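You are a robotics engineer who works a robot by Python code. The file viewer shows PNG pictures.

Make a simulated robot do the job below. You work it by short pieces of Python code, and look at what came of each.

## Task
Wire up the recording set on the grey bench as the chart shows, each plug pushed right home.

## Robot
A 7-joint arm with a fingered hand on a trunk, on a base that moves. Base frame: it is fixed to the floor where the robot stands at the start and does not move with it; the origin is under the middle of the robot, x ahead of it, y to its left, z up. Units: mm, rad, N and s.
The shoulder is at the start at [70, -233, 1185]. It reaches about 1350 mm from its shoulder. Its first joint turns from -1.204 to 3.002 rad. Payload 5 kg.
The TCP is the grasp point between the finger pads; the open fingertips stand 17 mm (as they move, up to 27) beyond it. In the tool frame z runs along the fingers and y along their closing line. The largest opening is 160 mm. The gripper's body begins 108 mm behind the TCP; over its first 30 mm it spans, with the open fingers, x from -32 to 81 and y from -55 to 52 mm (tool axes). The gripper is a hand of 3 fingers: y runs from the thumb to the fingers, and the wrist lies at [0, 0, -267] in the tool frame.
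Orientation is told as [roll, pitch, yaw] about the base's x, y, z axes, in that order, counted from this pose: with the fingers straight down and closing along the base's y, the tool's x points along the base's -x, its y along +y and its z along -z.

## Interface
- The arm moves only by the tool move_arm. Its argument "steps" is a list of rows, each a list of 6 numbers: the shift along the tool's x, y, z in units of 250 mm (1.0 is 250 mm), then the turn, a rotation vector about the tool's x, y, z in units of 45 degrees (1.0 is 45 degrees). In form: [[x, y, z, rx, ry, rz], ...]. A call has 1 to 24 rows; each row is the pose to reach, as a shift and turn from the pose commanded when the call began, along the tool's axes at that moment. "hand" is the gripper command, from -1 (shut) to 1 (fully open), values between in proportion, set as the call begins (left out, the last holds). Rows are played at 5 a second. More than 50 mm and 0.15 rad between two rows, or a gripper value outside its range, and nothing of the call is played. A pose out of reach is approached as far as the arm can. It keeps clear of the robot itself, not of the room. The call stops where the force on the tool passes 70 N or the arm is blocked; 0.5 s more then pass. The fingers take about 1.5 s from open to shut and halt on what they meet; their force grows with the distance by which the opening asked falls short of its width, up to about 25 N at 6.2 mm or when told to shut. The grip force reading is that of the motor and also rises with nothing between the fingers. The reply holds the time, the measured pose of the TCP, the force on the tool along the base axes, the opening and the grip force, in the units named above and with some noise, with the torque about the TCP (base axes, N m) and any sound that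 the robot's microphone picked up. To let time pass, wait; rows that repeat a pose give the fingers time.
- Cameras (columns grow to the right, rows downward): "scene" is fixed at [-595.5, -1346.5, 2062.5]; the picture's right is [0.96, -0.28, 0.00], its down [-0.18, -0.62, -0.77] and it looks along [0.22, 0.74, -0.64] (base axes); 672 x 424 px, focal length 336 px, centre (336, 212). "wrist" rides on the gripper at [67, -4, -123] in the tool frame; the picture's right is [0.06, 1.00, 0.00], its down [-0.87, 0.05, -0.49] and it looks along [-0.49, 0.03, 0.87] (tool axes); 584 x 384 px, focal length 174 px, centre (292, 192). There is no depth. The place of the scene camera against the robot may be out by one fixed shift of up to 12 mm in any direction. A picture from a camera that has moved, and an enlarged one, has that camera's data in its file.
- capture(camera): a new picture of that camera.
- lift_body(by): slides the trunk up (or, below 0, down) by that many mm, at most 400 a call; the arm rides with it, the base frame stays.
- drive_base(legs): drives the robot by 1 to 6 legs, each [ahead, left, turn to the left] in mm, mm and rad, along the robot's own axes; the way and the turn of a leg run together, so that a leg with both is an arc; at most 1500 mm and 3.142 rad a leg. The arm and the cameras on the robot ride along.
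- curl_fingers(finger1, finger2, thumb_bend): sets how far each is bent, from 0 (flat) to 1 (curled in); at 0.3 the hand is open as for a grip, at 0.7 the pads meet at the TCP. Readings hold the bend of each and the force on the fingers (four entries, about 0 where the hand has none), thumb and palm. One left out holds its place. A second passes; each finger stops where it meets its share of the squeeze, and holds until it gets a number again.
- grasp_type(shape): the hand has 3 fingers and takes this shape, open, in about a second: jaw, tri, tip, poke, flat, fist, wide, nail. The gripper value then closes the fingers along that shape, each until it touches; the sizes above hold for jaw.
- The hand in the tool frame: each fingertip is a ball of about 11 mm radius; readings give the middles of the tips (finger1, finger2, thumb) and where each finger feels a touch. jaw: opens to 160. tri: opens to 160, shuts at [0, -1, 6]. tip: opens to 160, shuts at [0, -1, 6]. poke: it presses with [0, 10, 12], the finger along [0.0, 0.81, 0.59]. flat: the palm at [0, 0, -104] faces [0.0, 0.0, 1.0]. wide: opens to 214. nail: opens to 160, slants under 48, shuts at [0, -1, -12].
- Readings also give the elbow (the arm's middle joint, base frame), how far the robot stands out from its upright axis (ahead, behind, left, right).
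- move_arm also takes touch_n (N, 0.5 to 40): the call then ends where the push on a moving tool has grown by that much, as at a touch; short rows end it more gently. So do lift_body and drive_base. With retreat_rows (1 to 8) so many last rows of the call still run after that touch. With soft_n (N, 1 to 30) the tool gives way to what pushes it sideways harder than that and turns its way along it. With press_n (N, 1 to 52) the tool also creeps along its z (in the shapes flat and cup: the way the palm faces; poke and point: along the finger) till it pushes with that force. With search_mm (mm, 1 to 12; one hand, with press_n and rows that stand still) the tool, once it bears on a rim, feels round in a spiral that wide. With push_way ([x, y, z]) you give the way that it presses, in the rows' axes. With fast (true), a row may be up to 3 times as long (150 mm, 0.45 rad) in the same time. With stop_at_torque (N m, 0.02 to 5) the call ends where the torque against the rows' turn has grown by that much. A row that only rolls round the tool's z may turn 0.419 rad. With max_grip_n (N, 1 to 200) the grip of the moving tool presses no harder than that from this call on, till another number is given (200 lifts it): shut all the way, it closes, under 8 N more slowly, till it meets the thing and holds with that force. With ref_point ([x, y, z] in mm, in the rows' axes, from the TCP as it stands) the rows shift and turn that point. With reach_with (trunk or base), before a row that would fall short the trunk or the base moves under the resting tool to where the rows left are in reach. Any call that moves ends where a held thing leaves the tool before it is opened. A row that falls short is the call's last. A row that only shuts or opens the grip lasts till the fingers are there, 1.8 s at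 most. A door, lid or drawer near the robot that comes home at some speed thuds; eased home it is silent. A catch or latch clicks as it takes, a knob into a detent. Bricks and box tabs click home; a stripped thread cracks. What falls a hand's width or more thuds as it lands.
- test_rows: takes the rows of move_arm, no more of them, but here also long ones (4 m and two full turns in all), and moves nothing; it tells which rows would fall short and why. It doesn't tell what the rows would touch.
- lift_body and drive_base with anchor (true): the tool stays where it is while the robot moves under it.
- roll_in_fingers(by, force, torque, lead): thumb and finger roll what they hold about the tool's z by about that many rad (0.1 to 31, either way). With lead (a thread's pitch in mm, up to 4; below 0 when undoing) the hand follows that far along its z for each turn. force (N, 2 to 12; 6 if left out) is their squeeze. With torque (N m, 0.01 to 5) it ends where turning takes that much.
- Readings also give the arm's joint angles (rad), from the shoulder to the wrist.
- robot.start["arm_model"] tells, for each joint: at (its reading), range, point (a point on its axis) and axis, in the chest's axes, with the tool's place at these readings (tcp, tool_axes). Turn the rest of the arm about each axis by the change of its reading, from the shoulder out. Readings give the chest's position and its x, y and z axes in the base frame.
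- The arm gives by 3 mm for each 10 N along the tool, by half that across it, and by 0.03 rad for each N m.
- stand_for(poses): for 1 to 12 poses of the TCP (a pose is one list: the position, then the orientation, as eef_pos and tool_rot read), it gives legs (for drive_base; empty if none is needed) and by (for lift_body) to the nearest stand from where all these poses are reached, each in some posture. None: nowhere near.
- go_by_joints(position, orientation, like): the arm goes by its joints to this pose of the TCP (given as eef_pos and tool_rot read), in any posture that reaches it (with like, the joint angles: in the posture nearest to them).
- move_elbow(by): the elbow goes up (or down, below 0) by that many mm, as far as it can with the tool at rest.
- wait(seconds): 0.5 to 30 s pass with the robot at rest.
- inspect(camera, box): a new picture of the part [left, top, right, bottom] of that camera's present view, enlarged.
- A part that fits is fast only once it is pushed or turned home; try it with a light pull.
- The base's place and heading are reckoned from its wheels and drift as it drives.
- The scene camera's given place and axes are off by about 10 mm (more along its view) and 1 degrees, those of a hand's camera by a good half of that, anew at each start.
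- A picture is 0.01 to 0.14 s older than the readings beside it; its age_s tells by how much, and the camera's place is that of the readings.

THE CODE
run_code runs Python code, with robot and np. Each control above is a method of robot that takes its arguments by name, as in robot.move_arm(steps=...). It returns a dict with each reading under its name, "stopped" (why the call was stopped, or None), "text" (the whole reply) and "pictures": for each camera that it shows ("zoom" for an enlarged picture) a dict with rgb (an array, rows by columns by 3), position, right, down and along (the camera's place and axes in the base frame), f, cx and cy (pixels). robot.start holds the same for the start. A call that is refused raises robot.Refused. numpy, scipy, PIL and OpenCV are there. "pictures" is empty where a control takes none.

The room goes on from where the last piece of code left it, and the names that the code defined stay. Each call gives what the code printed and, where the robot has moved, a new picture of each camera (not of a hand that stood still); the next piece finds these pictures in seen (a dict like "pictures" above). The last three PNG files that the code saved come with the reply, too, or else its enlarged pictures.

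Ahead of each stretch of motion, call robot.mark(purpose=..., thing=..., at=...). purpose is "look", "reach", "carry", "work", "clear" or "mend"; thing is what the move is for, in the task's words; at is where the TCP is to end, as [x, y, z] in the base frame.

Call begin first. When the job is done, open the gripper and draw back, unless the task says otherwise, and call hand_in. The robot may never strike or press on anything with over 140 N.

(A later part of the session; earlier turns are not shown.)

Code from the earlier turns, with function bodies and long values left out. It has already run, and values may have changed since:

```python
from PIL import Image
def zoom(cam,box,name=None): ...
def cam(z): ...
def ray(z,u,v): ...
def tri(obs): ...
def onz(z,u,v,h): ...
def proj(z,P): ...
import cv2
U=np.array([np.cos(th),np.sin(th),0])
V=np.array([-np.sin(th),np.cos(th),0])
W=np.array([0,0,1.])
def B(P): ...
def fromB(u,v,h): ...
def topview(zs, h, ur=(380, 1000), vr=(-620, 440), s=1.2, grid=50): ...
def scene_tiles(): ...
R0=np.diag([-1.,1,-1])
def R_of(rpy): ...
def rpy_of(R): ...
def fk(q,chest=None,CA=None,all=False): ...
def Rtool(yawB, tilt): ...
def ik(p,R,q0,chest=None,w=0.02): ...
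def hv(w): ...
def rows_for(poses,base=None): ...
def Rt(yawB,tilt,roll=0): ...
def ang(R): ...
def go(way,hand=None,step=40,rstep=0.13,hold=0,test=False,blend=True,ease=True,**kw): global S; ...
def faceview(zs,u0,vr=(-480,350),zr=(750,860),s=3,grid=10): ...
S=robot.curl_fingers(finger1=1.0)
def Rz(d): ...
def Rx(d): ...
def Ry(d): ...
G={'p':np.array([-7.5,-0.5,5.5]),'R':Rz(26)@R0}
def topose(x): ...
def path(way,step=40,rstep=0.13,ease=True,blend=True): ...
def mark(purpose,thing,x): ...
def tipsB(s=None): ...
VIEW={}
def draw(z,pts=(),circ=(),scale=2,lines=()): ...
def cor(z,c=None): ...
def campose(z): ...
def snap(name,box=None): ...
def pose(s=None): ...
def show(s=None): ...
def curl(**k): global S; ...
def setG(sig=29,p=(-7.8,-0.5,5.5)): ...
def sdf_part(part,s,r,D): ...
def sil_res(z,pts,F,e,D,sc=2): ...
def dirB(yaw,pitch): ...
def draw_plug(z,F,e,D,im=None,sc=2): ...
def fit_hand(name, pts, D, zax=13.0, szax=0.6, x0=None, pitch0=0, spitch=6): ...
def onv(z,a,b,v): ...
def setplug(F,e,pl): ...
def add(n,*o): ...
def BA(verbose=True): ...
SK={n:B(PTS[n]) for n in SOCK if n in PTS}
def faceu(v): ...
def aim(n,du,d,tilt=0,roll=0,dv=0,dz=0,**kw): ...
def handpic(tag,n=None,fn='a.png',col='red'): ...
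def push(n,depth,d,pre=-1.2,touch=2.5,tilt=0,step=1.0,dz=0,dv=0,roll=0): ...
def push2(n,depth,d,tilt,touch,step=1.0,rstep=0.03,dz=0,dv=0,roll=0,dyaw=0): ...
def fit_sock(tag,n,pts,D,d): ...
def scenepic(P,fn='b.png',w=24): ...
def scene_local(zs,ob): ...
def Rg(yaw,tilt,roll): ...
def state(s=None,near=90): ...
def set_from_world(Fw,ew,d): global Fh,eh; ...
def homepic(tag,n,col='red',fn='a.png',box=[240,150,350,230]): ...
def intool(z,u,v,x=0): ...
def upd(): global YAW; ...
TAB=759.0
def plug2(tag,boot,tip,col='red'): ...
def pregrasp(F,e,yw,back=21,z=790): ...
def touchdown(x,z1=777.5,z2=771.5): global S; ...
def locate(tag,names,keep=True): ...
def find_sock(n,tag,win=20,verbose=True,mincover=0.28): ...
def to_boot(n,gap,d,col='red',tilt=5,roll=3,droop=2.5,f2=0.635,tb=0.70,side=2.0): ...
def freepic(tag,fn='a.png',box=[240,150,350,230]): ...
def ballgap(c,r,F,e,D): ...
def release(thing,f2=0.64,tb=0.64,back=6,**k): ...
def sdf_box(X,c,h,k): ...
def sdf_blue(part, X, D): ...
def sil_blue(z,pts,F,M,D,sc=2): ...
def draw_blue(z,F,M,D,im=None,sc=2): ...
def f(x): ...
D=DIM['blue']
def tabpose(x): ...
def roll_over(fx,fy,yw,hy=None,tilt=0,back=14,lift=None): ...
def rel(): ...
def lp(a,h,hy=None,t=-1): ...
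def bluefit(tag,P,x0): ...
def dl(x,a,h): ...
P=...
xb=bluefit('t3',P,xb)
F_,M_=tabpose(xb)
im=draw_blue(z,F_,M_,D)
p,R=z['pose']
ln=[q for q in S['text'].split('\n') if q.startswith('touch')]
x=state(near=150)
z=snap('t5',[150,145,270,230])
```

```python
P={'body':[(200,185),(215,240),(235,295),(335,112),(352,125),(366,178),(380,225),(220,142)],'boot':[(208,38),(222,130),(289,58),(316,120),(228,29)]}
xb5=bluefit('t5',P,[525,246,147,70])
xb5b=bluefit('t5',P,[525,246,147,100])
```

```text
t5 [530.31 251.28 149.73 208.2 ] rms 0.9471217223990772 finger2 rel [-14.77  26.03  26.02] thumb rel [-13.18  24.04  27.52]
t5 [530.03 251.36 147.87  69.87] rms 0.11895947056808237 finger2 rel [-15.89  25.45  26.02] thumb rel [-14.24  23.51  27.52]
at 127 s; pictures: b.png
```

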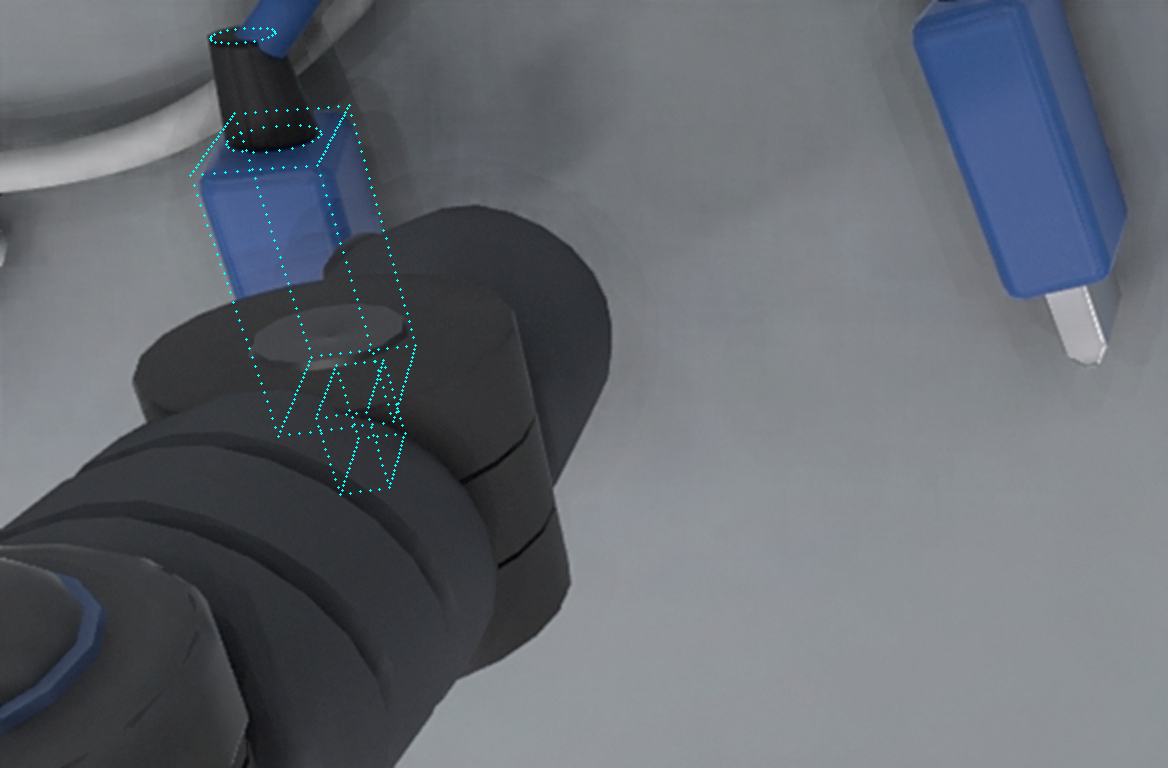

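```python
xb=xb5b;F_,M_=tabpose(xb);z=cor(VIEW['t5'])
for a,b in [(0,172),(100,160),(170,132),(215,107),(305,48),(350,5)]:
    X=onz(z,a/2,b/2,TAB+2.3);print(B(X),Rg(xb[2],0,0).T@(X-F_))
z2=cor(snap('t5b',[130,90,230,180]));Image.fromarray(draw(z2,scale=2)).save('a.png')
```

```text
[564.77 269.66 761.3 ] [-19.68 -33.97  -7.44]
[560.52 259.81 761.3 ] [-21.32 -23.37  -7.44]
[558.97 251.3  761.3 ] [-24.54 -15.34  -7.44]
[558.48 245.33 761.3 ] [-27.3  -10.02  -7.44]
[558.15 232.98 761.3 ] [-33.59   0.61  -7.44]
[558.92 225.98 761.3 ] [-37.96   6.13  -7.44]
at 127 s; pictures: a.png
```

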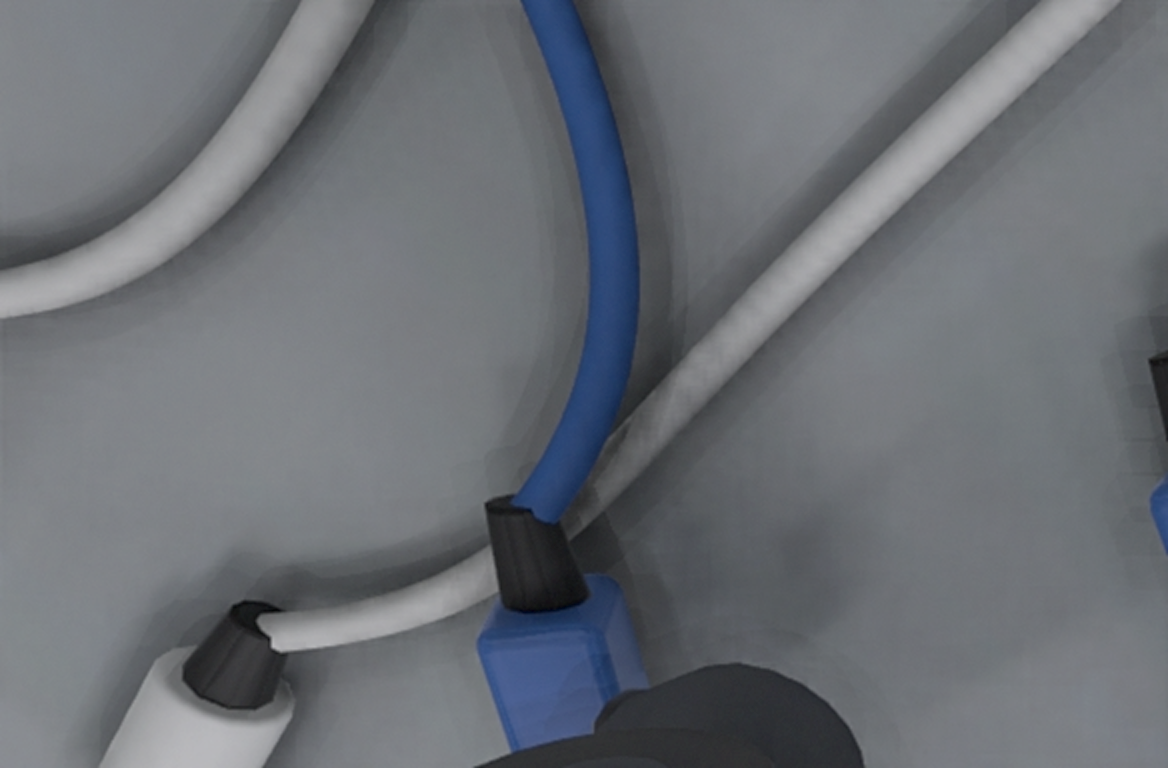

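```python
yw=xb[2];e=np.array([np.cos(np.radians(yw)),np.sin(np.radians(yw)),0]);l=np.array([-e[1],e[0],0])
c=np.array([xb[0],xb[1],0])-e*13
HY=yw-25.6
curl(thumb_bend=0.49)
G['p']=np.array(S['fingertips'][2]);x=rel()
go([dl(x,-5,7),lp(10,35,HY,0),lp(-1.5,34,HY,0)],step=14,hold=1);rel()
z=snap('t6',[190,140,310,225])
Image.fromarray(draw_blue(cor(z),*tabpose(xb),D)).save('a.png')
```

```text
t 128.1 | state [530.04 221.36 785.   121.02   0.07   0.16] | F [ 0.54  0.6  -0.1 ] T [ 0.02  0.02 -0.01] | ff [0.0, 0.0, 0.1, 0.0, 0.0, 0.0] tips [[15.0, 61.0, 7.1], [-14.8, 23.0, 6.0], [-0.1, -53.6, 4.0]] bend [0.45, 0.64, 0.49]
   > mean force: [-0.31, -0.09, 0.13]
finger2 rel -1.614048830614262 50.67278245820626 786.35533284333
t 129.6 | state [540.51 246.97 791.91 122.41  -0.07  -0.02] | F [-0.22  0.03 -0.4 ] T [-0.02 -0.02 -0.01] | ff [0.0, 0.0, 0.0, 0.0, 0.0, 0.0] tips [[15.0, 61.0, 7.1], [-14.8, 23.0, 6.0], [-0.1, -53.6, 4.0]] bend [0.45, 0.64, 0.49]
finger2 rel 1.796465094323332 -1.8573283424908786 791.9062954641688
at 130 s; pictures: scene, wrist, a.png
```

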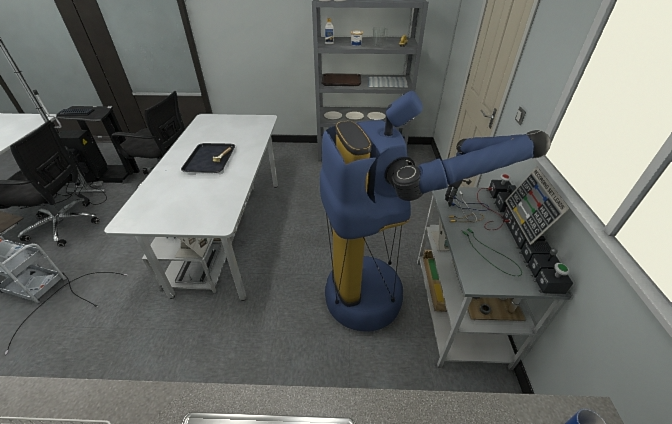

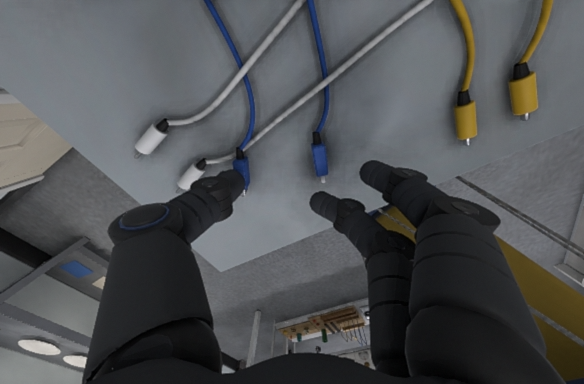

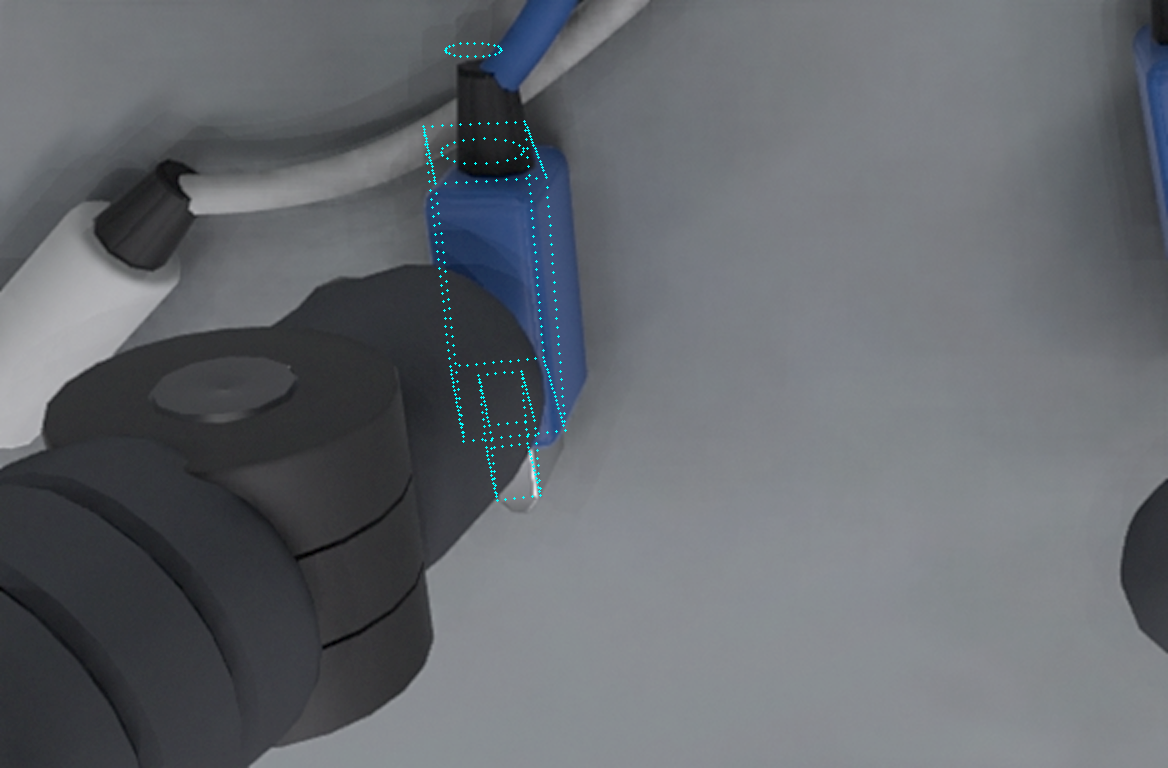

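```python
P={'body':[(427,205),(432,255),(555,146),(567,160),(578,270),(587,375),(570,415),(550,444),(440,180)],'pin':[(520,512),(533,508),(563,445),(500,497)],'boot':[(457,70),(457,160),(521,100),(530,150),(475,60)]}
xb=bluefit('t6',P,[530,250,147,90])
```

```text
t6 [527.4  250.8  149.59  89.33] rms 0.1723266285094467 finger2 rel [-13.24  -3.34  32.91] thumb rel [-13.24  -3.34  32.91]
at 130 s; pictures: b.png
```

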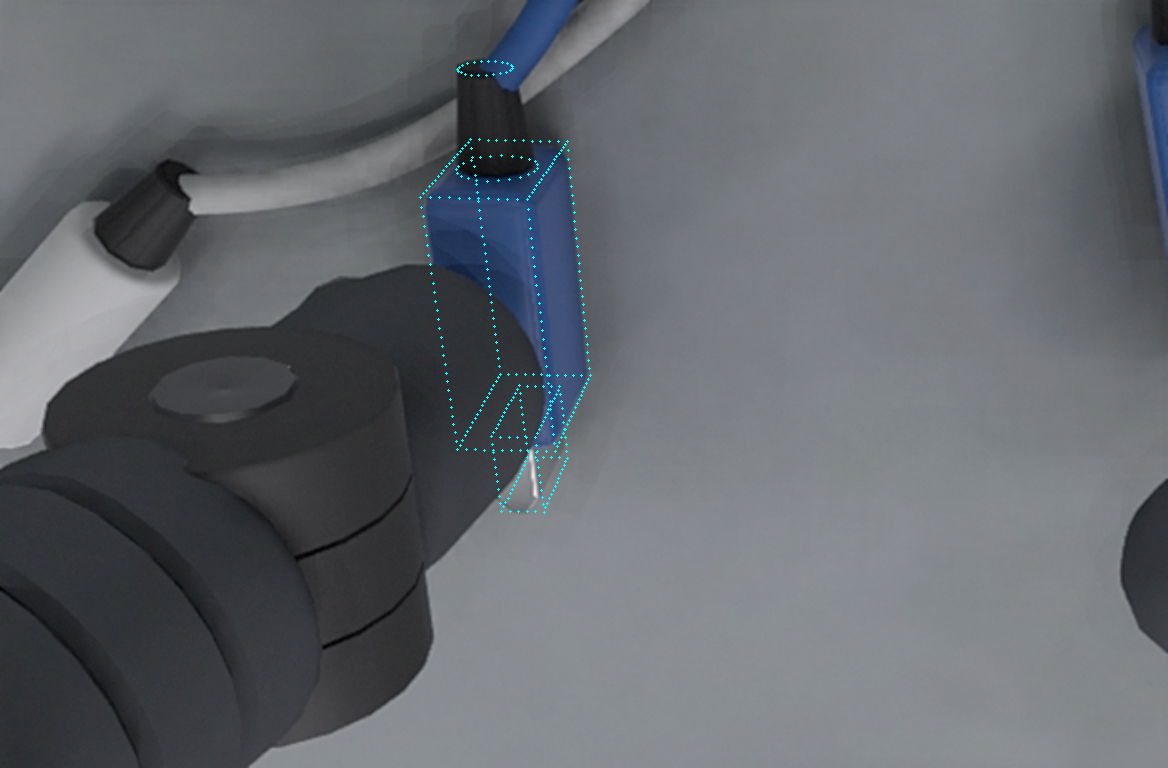

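```python
yw=xb[2];e=np.array([np.cos(np.radians(yw)),np.sin(np.radians(yw)),0]);l=np.array([-e[1],e[0],0])
c=np.array([xb[0],xb[1],0])-e*13
rel()
go([lp(2,31,HY,0),lp(2.5,27.5,HY,0),lp(8,27.3,HY,0),lp(15,26.8,HY,0)],step=1.8,ease=False,blend=False,hold=1);rel()
z=snap('t7',[180,140,300,225]);Image.fromarray(draw(z,scale=2)).save('a.png')
```

```text
finger2 rel -0.23504675096958583 -3.3366886556387017 791.9062954641688
t 133.0 | state [531.56 230.18 786.92 122.28   0.05  -0.2 ] | F [-1.08  0.07 -0.5 ] T [ 0.02  0.01 -0.01] | ff [0.0, 0.0, 0.1, 0.0, 0.0, 0.0] tips [[15.0, 61.0, 7.1], [-14.8, 23.0, 6.0], [0.1, -40.5, 3.1]] bend [0.45, 0.64, 0.54]
finger2 rel -1.022220333325724 15.6766448463311 786.923725811072
at 133 s; pictures: scene, wrist, a.png
```

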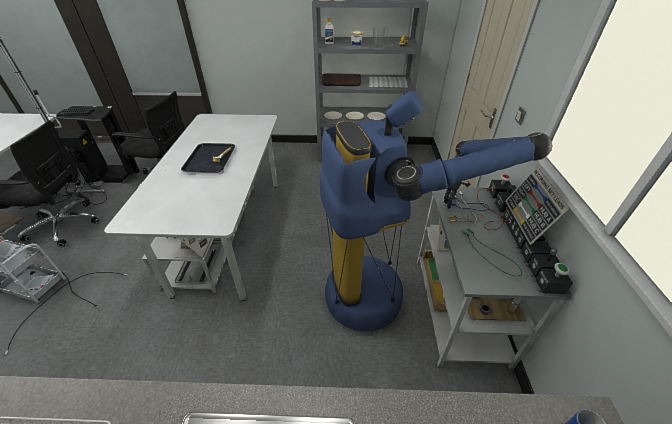

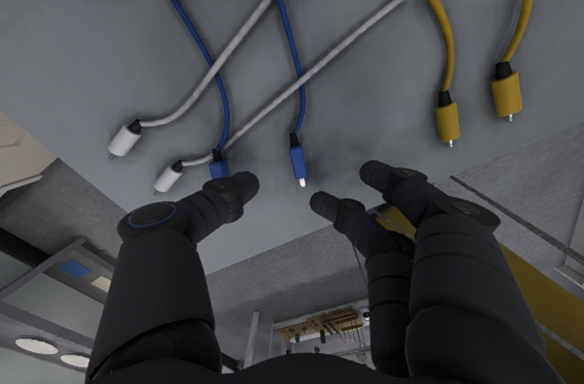

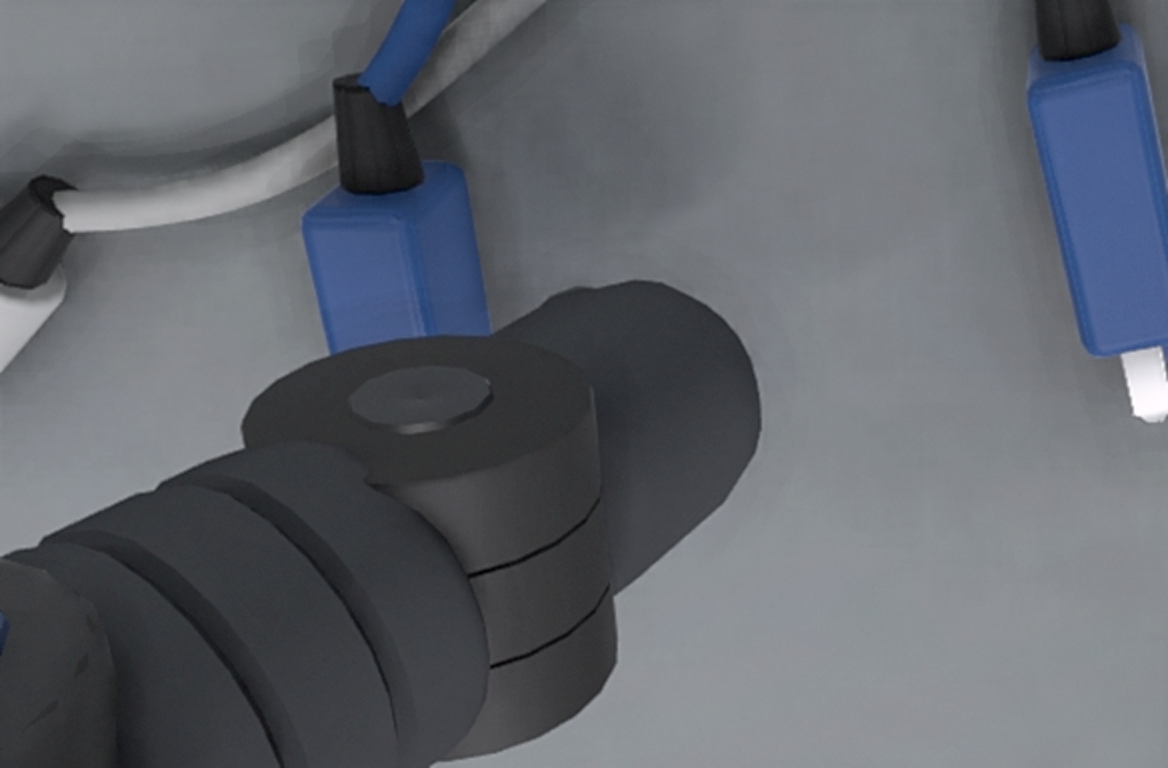

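```python
z=snap('b2',[280,150,325,195]);Image.fromarray(draw(z,scale=2)).save('a.png')
best=[]
for k,v in VIEW.items():
    for n in ('hCAM','CAM'):
        zc=cor(v);P=fromB(*SK[n]);q=proj(zc,P);w=(P-zc['position'])@zc['along']
        if w>0 and 20<q[0]<v['rgb'].shape[1]-20 and 20<q[1]<v['rgb'].shape[0]-20:
            dd=(P-zc['position']);best.append((round(zc['f']/np.linalg.norm(dd)*(dd@U/np.linalg.norm(dd)),2),k,n,q.round()))
best.sort(key=lambda a:-a[0]);print(best[:10])
ims=[]
for _,k,n,q in best[:6]:
    v=VIEW[k];r=int(max(12,cor(v)['f']/np.linalg.norm(fromB(*SK[n])-v['position'])*16));a,b=int(q[0]),int(q[1])
    crop=v['rgb'][max(0,b-r):b+r,max(0,a-r):a+r];ims.append(cv2.resize(np.ascontiguousarray(crop),(380,380),interpolation=cv2.INTER_CUBIC))
while len(ims)<6: ims.append(np.zeros((380,380,3),np.uint8))
im=np.vstack([np.hstack(ims[:3]),np.hstack(ims[3:])]);Image.fromarray(np.clip(255*(im/255.)**0.6,0,255).astype(np.uint8)).save('b.png')
am=robot.start['arm_model'];print(am);print(S['joint angles'],S['elbow'])
```

```text
[(np.float64(3.64), 'i7hCAM', 'hCAM', array([295., 201.])), (np.float64(3.63), 'i8hCAM', 'hCAM', array([291., 197.])), (np.float64(3.14), 'i14hCAM', 'hCAM', array([295., 198.])), (np.float64(3.13), 'i13hCAM', 'hCAM', array([292., 198.])), (np.float64(3.05), 'i11hCAM', 'hCAM', array([292., 196.])), (np.float64(3.04), 'L7CAM', 'CAM', array([273., 194.])), (np.float64(3.02), 'i15hCAM', 'hCAM', array([295., 196.])), (np.float64(2.93), 'i12hCAM', 'hCAM', array([292., 196.])), (np.float64(2.92), 'i9hCAM', 'hCAM', array([296., 194.])), (np.float64(2.91), 'i7p', 'hCAM', array([415., 362.]))]
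{'at': [2.07572, 0.35133, -1.86017, 1.58738, -1.46154, 0.4653, 1.19276], 'range': [[-1.15192, 2.96706], [-0.40143, 2.56563], [-2.56563, 2.56563], [0.03491, 2.51327], [-1.46608, 1.46608], [-2.00713, 2.00713], [-3.00197, 3.00197]], 'point': [[64.1, -142.2, 1.2], [64.1, -230.1, 1.5], [202.2, -287.9, 78.8], [540.4, -388.8, 255.9], [746.9, -17.2, 231.6], [787.0, -33.2, 147.8], [787.5, -33.4, 92.8]], 'axis': [[0.0, -1.0, 0.0026], [0.4881, -0.0023, -0.8728], [0.8195, -0.3429, 0.4592], [-0.3821, 0.2702, 0.8837], [0.8265, -0.328, 0.4576], [0.3694, 0.9293, -0.0011], [0.0089, -0.0047, -0.9999]], 'slides': [False, False, False, False, False, False, False], 'tcp': [789.3, -34.4, -118.9], 'tool_axes': [[-1.0, 0.0002, -0.0089], [0.0003, 1.0, -0.0047], [0.0089, -0.0047, -0.9999]]}
[1.923, 0.271, -2.058, 2.22, -1.065, 0.042, -0.382] [592.1, -350.0, 1358.4]
at 133 s; pictures: a.png, b.png
```

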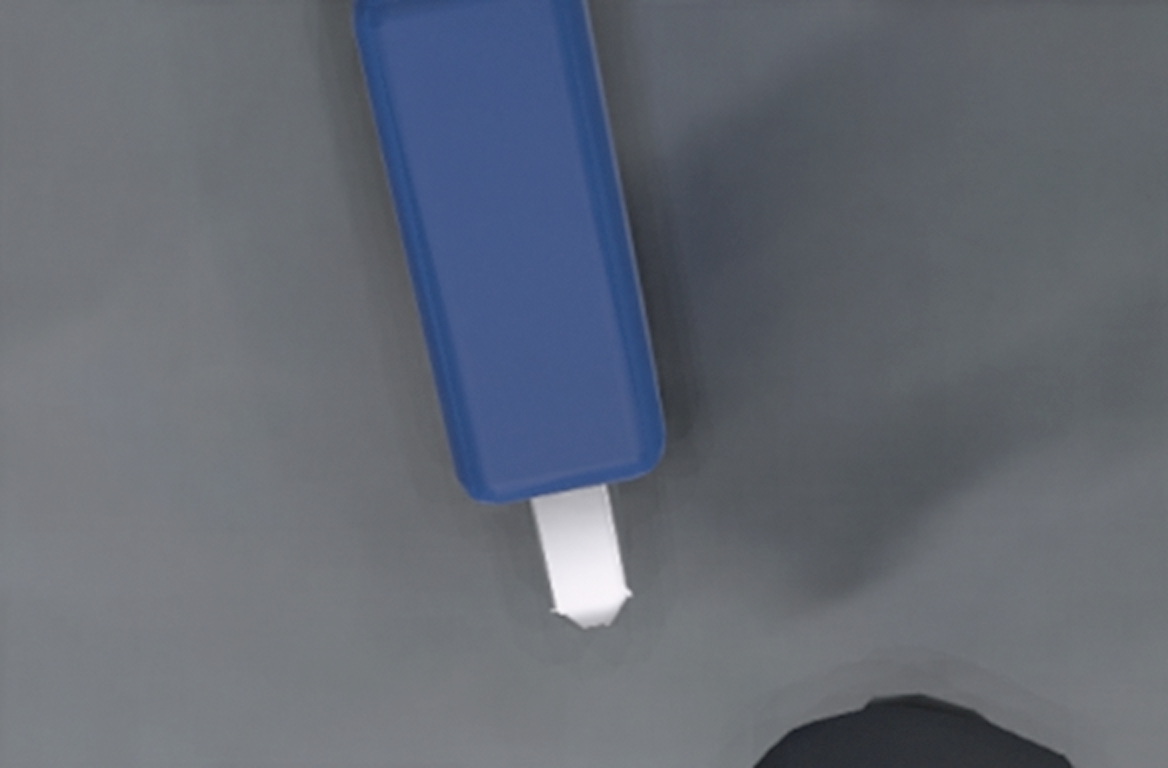

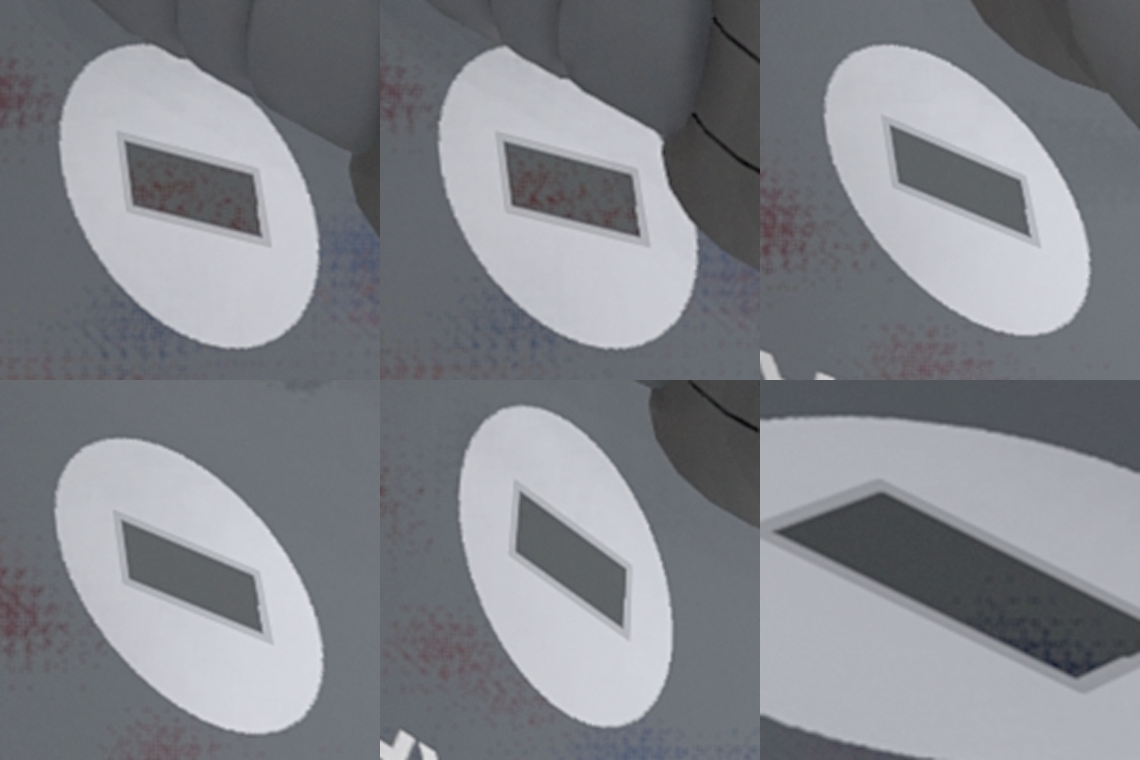

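```python
def toolray(tag,a,b,X,sc=2):
    z=cor(VIEW[tag]);p,R=z['pose'];o,dd=ray(z,a/sc,b/sc);o=R.T@(o-p);dd=R.T@dd;t=(X-o[0])/dd[0];return o+t*dd
print('thumb .68',toolray('now',520,368,14),toolray('now',390,412,15),VIEW['now']['tips'][2])
print('thumb .64 t2',toolray('t2',127,320,14),VIEW['t2']['tips'][2])
print('thumb .54',toolray('t7',420,397,14),VIEW['t7']['tips'][2])
print('thumb .39',toolray('t3',165,287,14),VIEW['t3']['tips'][2])
print('f1 .45',toolray('now',820,350,27),toolray('now',940,418,28),VIEW['now']['tips'][0])
print('f2 .64',toolray('t2',1020,522,-3),toolray('now',780,480,-2),VIEW['now']['tips'][1])
z=cor(VIEW['i13hCAM'])
for a,b in [(0,0)]:
    P=fromB(*SK['hCAM']);vv=np.linspace(16,-16,400);zz=np.linspace(16,-16,400)
    X=P+vv[None,:,None]*V+zz[:,None,None]*W;q=X-z['position'];w=q@z['along']
    im=cv2.remap(np.ascontiguousarray(z['rgb']),(z['cx']+z['f']*(q@z['right'])/w).astype(np.float32),(z['cy']+z['f']*(q@z['down'])/w).astype(np.float32),cv2.INTER_CUBIC)
z=snap('now2');Image.fromarray(draw(z,scale=2)).save('a.png')
Image.fromarray(im).save('b.png')
```

```text
thumb .68 [ 14.   -25.26 -20.44] [ 15.   -52.8  -50.08] [  0.  -15.9   5.4]
thumb .64 t2 [ 14.   -27.09 -19.67] [  0.  -15.9   5.4]
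thumb .54 [ 14.   -49.12 -23.07] [  0.1 -40.5   3.1]
thumb .39 [ 14.   -73.37 -22.74] [  0.7 -78.9   5.3]
f1 .45 [ 27.    67.97 -23.39] [ 28.    70.94 -61.14] [15.  61.   7.1]
f2 .64 [ -3.    40.47 -13.14] [ -2.    51.93 -50.05] [-14.7  23.    6.9]
at 133 s; pictures: a.png, b.png
```

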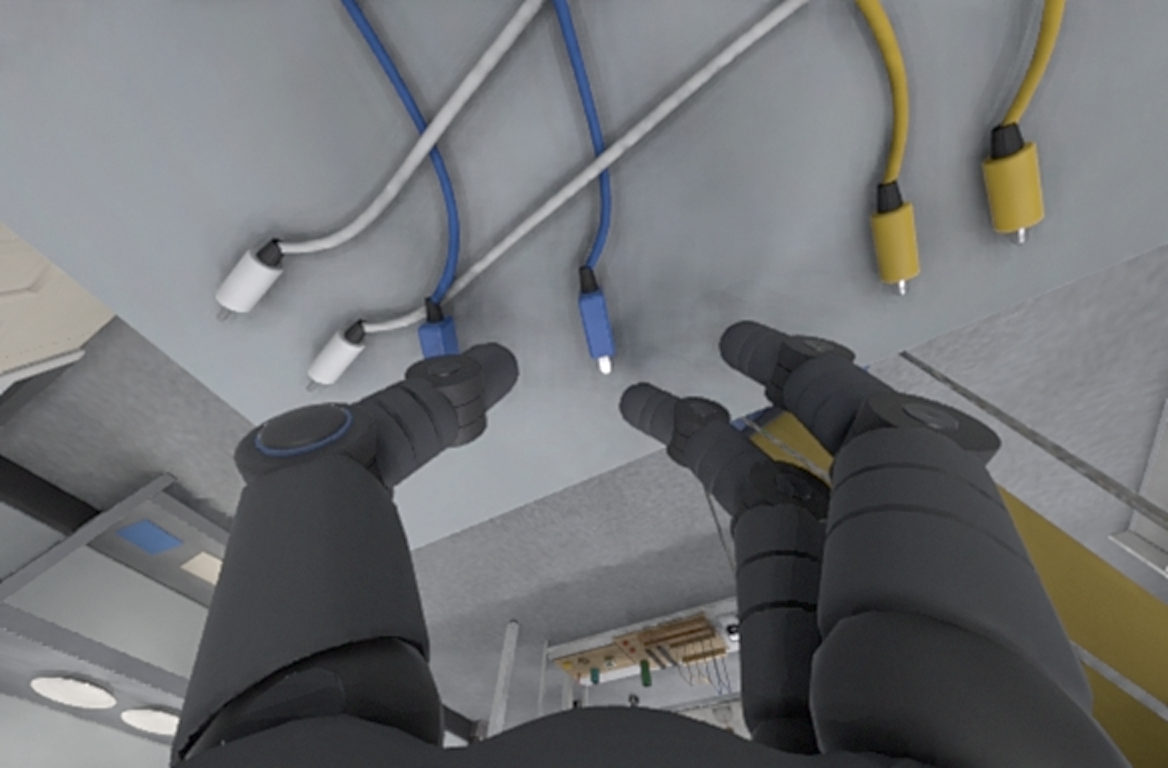

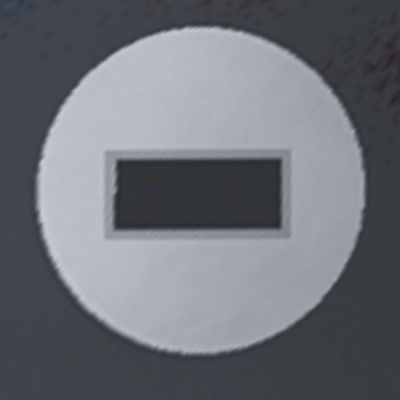

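```python
zs=scenepic([620,100,762],'a.png',w=36)
zs2=scenepic([650,-150,762],'b.png',w=62)
```

```text
at 133 s; pictures: a.png, b.png
```

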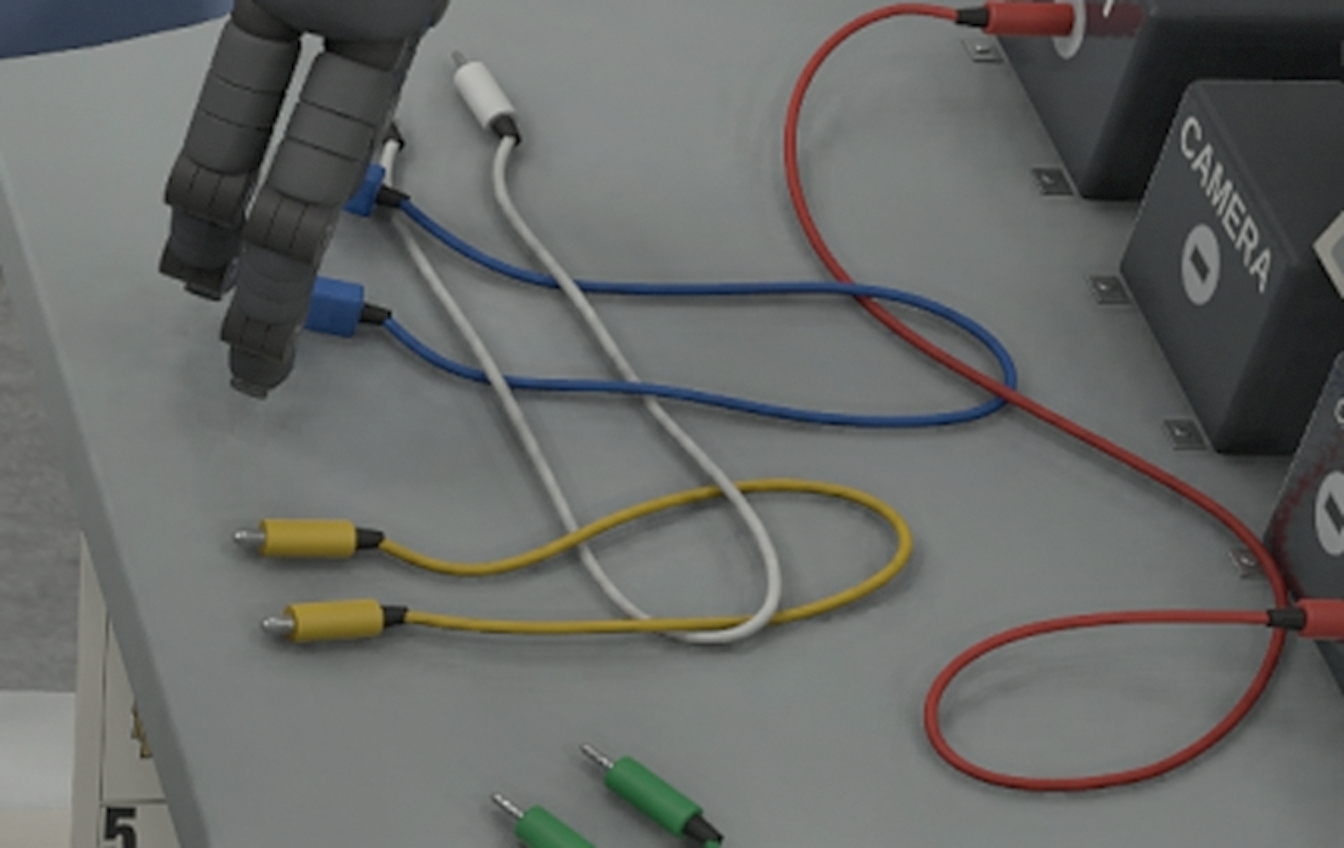

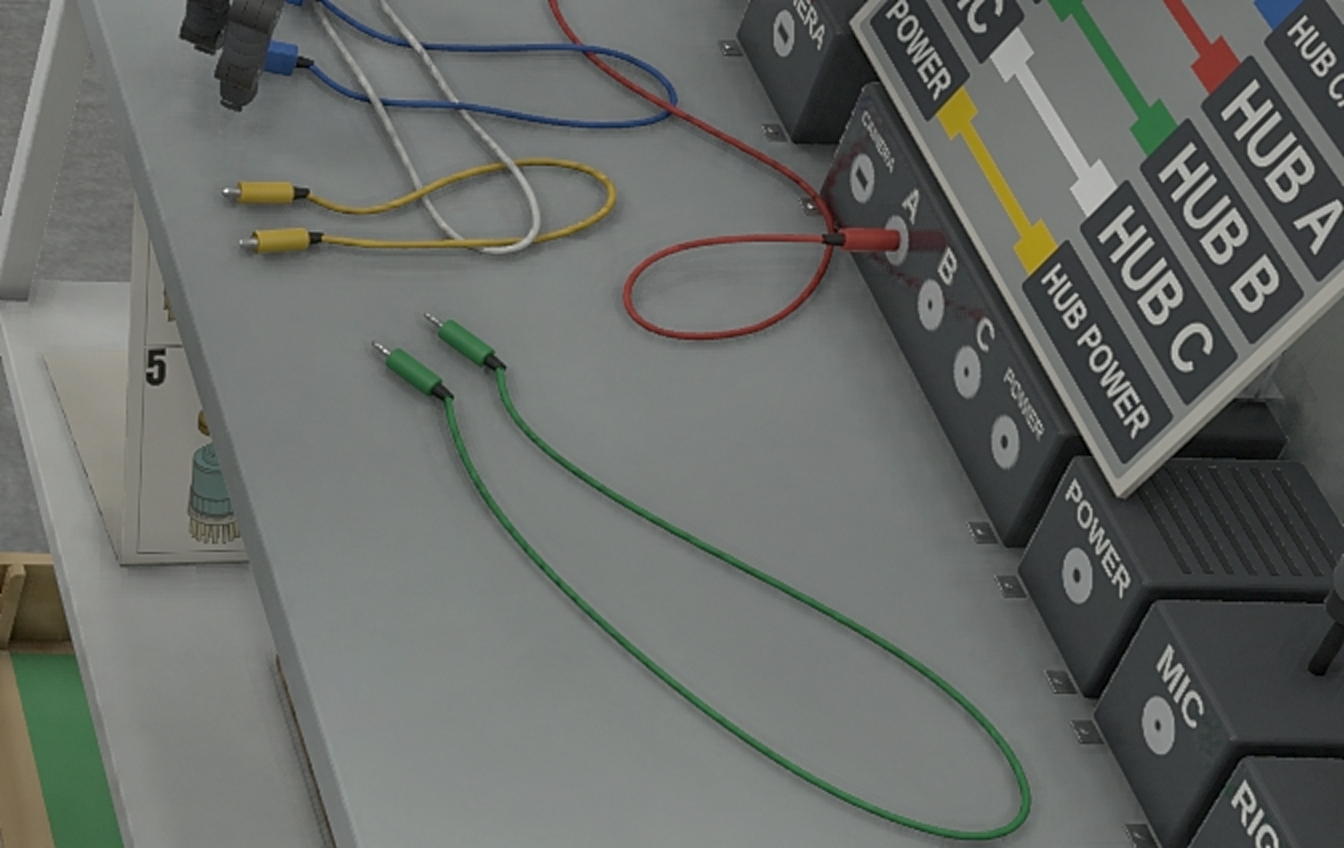

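```python
def fjoints(y,z,x):   # finger: tip, distal, middle, base
    ys=[-18,3.6,23,61,91];
    dj=np.array([np.interp(y,ys,[10,28,40.5,68,84]),np.interp(y,ys,[-14,-12,-14,-23,-23])])
    mj=np.array([np.interp(y,ys,[40,47,52,69,76]),np.interp(y,ys,[-44,-47,-50,-60,-62])])
    return [(np.array([x,y,z]),11),(np.r_[x,dj],13),(np.r_[x,mj],15),(np.array([x,42,-115.]),14)]
def tjoints(y,z):
    ys=[-79,-40.5,-16,4,18]
    dj=np.array([np.interp(y,ys,[-73,-49,-27,-15,-8]),np.interp(y,ys,[-23,-23,-20,-23,-26])])
    mj=np.array([np.interp(y,ys,[-76,-64,-54,-48,-44]),np.interp(y,ys,[-60,-56,-50,-48,-46])])
    return [(np.array([0,y,z]),12),(np.r_[0,dj],15),(np.r_[0,mj],18),(np.array([0,-42,-115.]),16)]
def handspheres(tips):
    out=[]
    for nm,J in (('f1',fjoints(tips[0][1],tips[0][2],15)),('f2',fjoints(tips[1][1],tips[1][2],-15)),('th',tjoints(tips[2][1],tips[2][2]))):
        for i in range(3):
            for t in np.linspace(0,1,5):
                out.append((nm+str(i),J[i][0]*(1-t)+J[i+1][0]*t,J[i][1]*(1-t)+J[i+1][1]*t))
    for x in(-15,15):
        for y in(-37,37):
            for z in(-120,-150):out.append(('palm',np.array([x,y,z],float),20))
    out.append(('cam',np.array([70,-4,-128.]),24))
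    for z in(-190,-230,-267):out.append(('wrist',np.array([0,0,z],float),48))
    return out
BOX={'LEFTbox':(792.9,255,345),'CAMbox':(794.1,118,209),'hub':(795.5,-195,75),'POWbox':(797.4,-295,-205),'MICbox':(798,-389,-298),'RIGHTbox':(799,-482,-391)}
def clear(x,tips,plugs=('LEFT','hA')):
    p,R=topose(x);res={}
    def up(k,dv,nm):
        if k not in res or dv<res[k][0]:res[k]=(round(float(dv),1),nm)
    for nm,X,r in handspheres(tips):
        P=B(p+R@X);up('table',P[2]-TAB-r,nm)
        for k,(u0,v0,v1) in BOX.items():
            q=np.array([u0-P[0],max(v0-P[1],P[1]-v1),P[2]-840]);up('box',np.linalg.norm(np.maximum(q,0))+min(q.max(),0)-r,nm)
        if -245<P[1]<130 and P[2]>835:up('chart',((801+(P[2]-846)*np.tan(np.radians(21)))-P[0])*np.cos(np.radians(21))-r,nm)
        for k in plugs:
            s=np.clip(P[0],SK[k][0]-45,SK[k][0]);up(k,np.linalg.norm(P-[s,SK[k][1],SK[k][2]])-r-8,nm)
    return res
def pinchG(tips,tau,back=0):
    f,t=np.array(tips[1],float),np.array(tips[2],float);n=(f-t)/np.linalg.norm(f-t)
    up_=np.array([0,0,-1.]);up_=up_-n*(up_@n);up_/=np.linalg.norm(up_);e_=np.cross(n,up_)
    M=np.array([e_,n,up_]).T   # plug axes in the tool frame
    return (f+t)/2+n*0.25,Ry(-tau)@M.T
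Gsave=dict(G)
for tips in ([[15,61,7],[-15,13,6],[0,-13,5]],[[15,61,7],[-15,22,6.5],[0,-3,1]],[[15,61,7],[-15,26,6.5],[0,2,-4]],[[15,61,7],[-15,30,6.5],[0,8,-9]],[[15,50,7],[-15,30,6.5],[0,8,-9]]):
    for tau in (0,10,20):
        G['p'],G['R']=pinchG(tips,tau)
        k=SK['hCAM'];k2=SK['CAM']
        print(tips[1:],tau,'beta',round(np.degrees(np.arcsin((tips[1][2]-tips[2][2])/30))),clear([k[0]-22,k[1]+4,k[2],0,0,-90],tips),clear([k2[0]-22,k2[1]+4,k2[2],0,0,-90],tips))
G.update(Gsave)
print(pinchG([[15,61,7],[-15,13,6],[0,-13,6]],0)[1],Rz(30)@R0)
```

```text
[[-15, 13, 6], [0, -13, 5]] 0 beta 2 {'table': (-19.2, 'f12'), 'box': (-24.0, 'palm'), 'LEFT': (-35.2, 'wrist'), 'hA': (36.2, 'th0'), 'chart': (-8.3, 'th2')} {'table': (-19.0, 'f12'), 'box': (-24.2, 'palm'), 'LEFT': (-6.0, 'palm'), 'hA': (159.2, 'th0')}
[[-15, 13, 6], [0, -13, 5]] 10 beta 2 {'table': (-19.2, 'f12'), 'box': (-2.0, 'palm'), 'LEFT': (-22.9, 'wrist'), 'hA': (36.2, 'th0'), 'chart': (0.6, 'th1')} {'table': (-19.0, 'f12'), 'box': (-2.2, 'palm'), 'LEFT': (5.1, 'palm'), 'hA': (157.9, 'f10')}
[[-15, 13, 6], [0, -13, 5]] 20 beta 2 {'table': (-19.2, 'f12'), 'box': (8.7, 'th1'), 'LEFT': (16.6, 'wrist'), 'hA': (36.2, 'th0'), 'chart': (8.5, 'th1')} {'table': (-19.0, 'f12'), 'box': (6.7, 'th1'), 'LEFT': (5.3, 'palm'), 'hA': (149.5, 'f10')}
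[[-15, 22, 6.5], [0, -3, 1]] 0 beta 11 {'table': (-3.9, 'f10'), 'box': (-21.2, 'wrist'), 'LEFT': (6.2, 'wrist'), 'hA': (36.2, 'th0'), 'chart': (-7.9, 'th1')} {'table': (-3.7, 'f10'), 'box': (-21.6, 'wrist'), 'LEFT': (-21.9, 'palm'), 'hA': (159.2, 'th0')}
[[-15, 22, 6.5], [0, -3, 1]] 10 beta 11 {'table': (-3.9, 'f10'), 'box': (-1.5, 'th1'), 'LEFT': (9.9, 'wrist'), 'hA': (36.2, 'th0'), 'chart': (-0.8, 'th2')} {'table': (-3.7, 'f10'), 'box': (-1.7, 'th1'), 'LEFT': (-17.6, 'palm'), 'hA': (159.0, 'f10')}
[[-15, 22, 6.5], [0, -3, 1]] 20 beta 11 {'table': (-3.9, 'f10'), 'box': (3.5, 'th1'), 'LEFT': (32.3, 'wrist'), 'hA': (36.2, 'th0'), 'chart': (6.0, 'th1')} {'table': (-3.7, 'f10'), 'box': (3.2, 'th1'), 'LEFT': (2.7, 'palm'), 'hA': (151.2, 'f10')}
[[-15, 26, 6.5], [0, 2, -4]] 0 beta 20 {'table': (2.9, 'f10'), 'box': (-5.5, 'th1'), 'LEFT': (49.4, 'wrist'), 'hA': (36.2, 'th0'), 'chart': (-7.8, 'th1')} {'table': (3.1, 'f10'), 'box': (-5.7, 'th1'), 'LEFT': (-5.3, 'palm'), 'hA': (159.2, 'th0')}
[[-15, 26, 6.5], [0, 2, -4]] 10 beta 20 {'table': (2.9, 'f10'), 'box': (-3.0, 'th1'), 'LEFT': (51.2, 'wrist'), 'hA': (36.2, 'th0'), 'chart': (-3.1, 'th2')} {'table': (3.1, 'f10'), 'box': (-3.2, 'th1'), 'LEFT': (-3.8, 'palm'), 'hA': (159.2, 'th0')}
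[[-15, 26, 6.5], [0, 2, -4]] 20 beta 20 {'table': (2.9, 'f10'), 'box': (0.0, 'th1'), 'LEFT': (64.3, 'wrist'), 'hA': (36.2, 'th0'), 'chart': (2.2, 'th2')} {'table': (3.1, 'f10'), 'box': (-0.2, 'th1'), 'LEFT': (8.2, 'palm'), 'hA': (152.2, 'f10')}
[[-15, 30, 6.5], [0, 8, -9]] 0 beta 31 {'table': (7.9, 'f10'), 'box': (-5.9, 'th1'), 'LEFT': (93.0, 'wrist'), 'hA': (36.3, 'th0'), 'chart': (-10.9, 'palm')} {'table': (8.1, 'f10'), 'box': (-6.0, 'th1'), 'LEFT': (19.7, 'palm'), 'hA': (159.2, 'th0')}
[[-15, 30, 6.5], [0, 8, -9]] 10 beta 31 {'table': (7.9, 'f10'), 'box': (-5.1, 'th1'), 'LEFT': (94.0, 'wrist'), 'hA': (36.3, 'th0'), 'chart': (-8.3, 'th2')} {'table': (8.1, 'f10'), 'box': (-5.2, 'th1'), 'LEFT': (20.7, 'palm'), 'hA': (158.8, 'f10')}
[[-15, 30, 6.5], [0, 8, -9]] 20 beta 31 {'table': (7.9, 'f10'), 'box': (-4.0, 'th1'), 'LEFT': (101.6, 'wrist'), 'hA': (33.6, 'f10'), 'chart': (-5.4, 'th1')} {'table': (8.1, 'f10'), 'box': (-4.1, 'th1'), 'LEFT': (26.5, 'palm'), 'hA': (151.5, 'f10')}
[[-15, 30, 6.5], [0, 8, -9]] 0 beta 31 {'table': (13.7, 'f20'), 'box': (-5.9, 'th1'), 'LEFT': (93.0, 'wrist'), 'hA': (36.3, 'th0'), 'chart': (-10.9, 'palm')} {'table': (13.9, 'f21'), 'box': (-6.0, 'th1'), 'LEFT': (19.7, 'palm'), 'hA': (159.2, 'th0')}
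[[-15, 30, 6.5], [0, 8, -9]] 10 beta 31 {'table': (13.7, 'f20'), 'box': (-5.1, 'th1'), 'LEFT': (94.0, 'wrist'), 'hA': (32.3, 'f10'), 'chart': (-8.3, 'th2')} {'table': (13.9, 'f21'), 'box': (-5.2, 'th1'), 'LEFT': (20.7, 'palm'), 'hA': (153.9, 'f10')}
[[-15, 30, 6.5], [0, 8, -9]] 20 beta 31 {'table': (13.7, 'f20'), 'box': (-4.0, 'th1'), 'LEFT': (101.6, 'wrist'), 'hA': (26.4, 'f10'), 'chart': (-5.4, 'th1')} {'table': (13.9, 'f21'), 'box': (-4.1, 'th1'), 'LEFT': (26.5, 'palm'), 'hA': (147.8, 'f10')}
[[-0.87 -0.5   0.  ]
 [-0.5   0.87  0.  ]
 [ 0.    0.   -1.  ]] [[-0.87 -0.5   0.  ]
 [-0.5   0.87  0.  ]
 [ 0.    0.   -1.  ]]
at 133 s; pictures: none, as the robot has not moved
```

```python
tipsW=[[15,55,7],[-15,26,6.5],[0,2,-4]]
G['p'],G['R']=pinchG(tipsW,20)
print(state(near=150))
for n in ('hCAM','CAM'):
    k=SK[n]
    way=[[544,241,790,149,0,0],[544,241,773,149,0,0],[570,220,830,140,0,0],[620,k[1]+10,840,70,0,-15],[690,k[1]+4,830,10,0,-60],[740,k[1]+4,805,0,0,-90],[k[0]-22,k[1]+4,k[2],0,0,-90]]
    r=robot.test_rows(steps=rows_for([topose(w) for w in way]));print(n,r['text'])
    p,R=topose(way[-1]);print('wrist',B(p+R@np.array([0,0,-267])))
G.update(Gsave)
```

```text
[489.13 176.75 789.34 115.85 -19.92 -20.55]
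hCAM would fall short: row 6, 7 (row 6: joint 3, 5 at its end (1 is at the shoulder); short by 25.0 mm and 0.279 rad; no clear posture reaches the last pose from here; it does with the base -141.0 mm ahead and 141.0 to the left and the trunk moved by 300.0; it does with the tool turned by [0.506, -0.035, 0.105] rad about the base axes; with reach_with the robot looks for a place from which the rows are in reach)
fingertips at the last pose, as now bent (base frame): [[703.0, -199.0, 773.0], [748.0, -203.0, 789.0], [770.0, -221.0, 847.0]]
wrist [690.01 274.68 909.24]
CAM would fall short: row 6, 7 (row 6: joint 3, 5 at its end (1 is at the shoulder); short by 27.0 mm and 0.314 rad; no clear posture reaches the last pose from here; it does with the base 0.0 mm ahead and 450.0 to the left and the trunk moved by -300.0; it does with the tool turned by [0.506, -0.035, 0.105] rad about the base axes; with reach_with the robot looks for a place from which the rows are in reach)
fingertips at the last pose, as now bent (base frame): [[741.0, -81.0, 773.0], [787.0, -84.0, 789.0], [808.0, -102.0, 847.0]]
wrist [688.94 399.07 909.43]
at 133 s; pictures: scene, wrist
```

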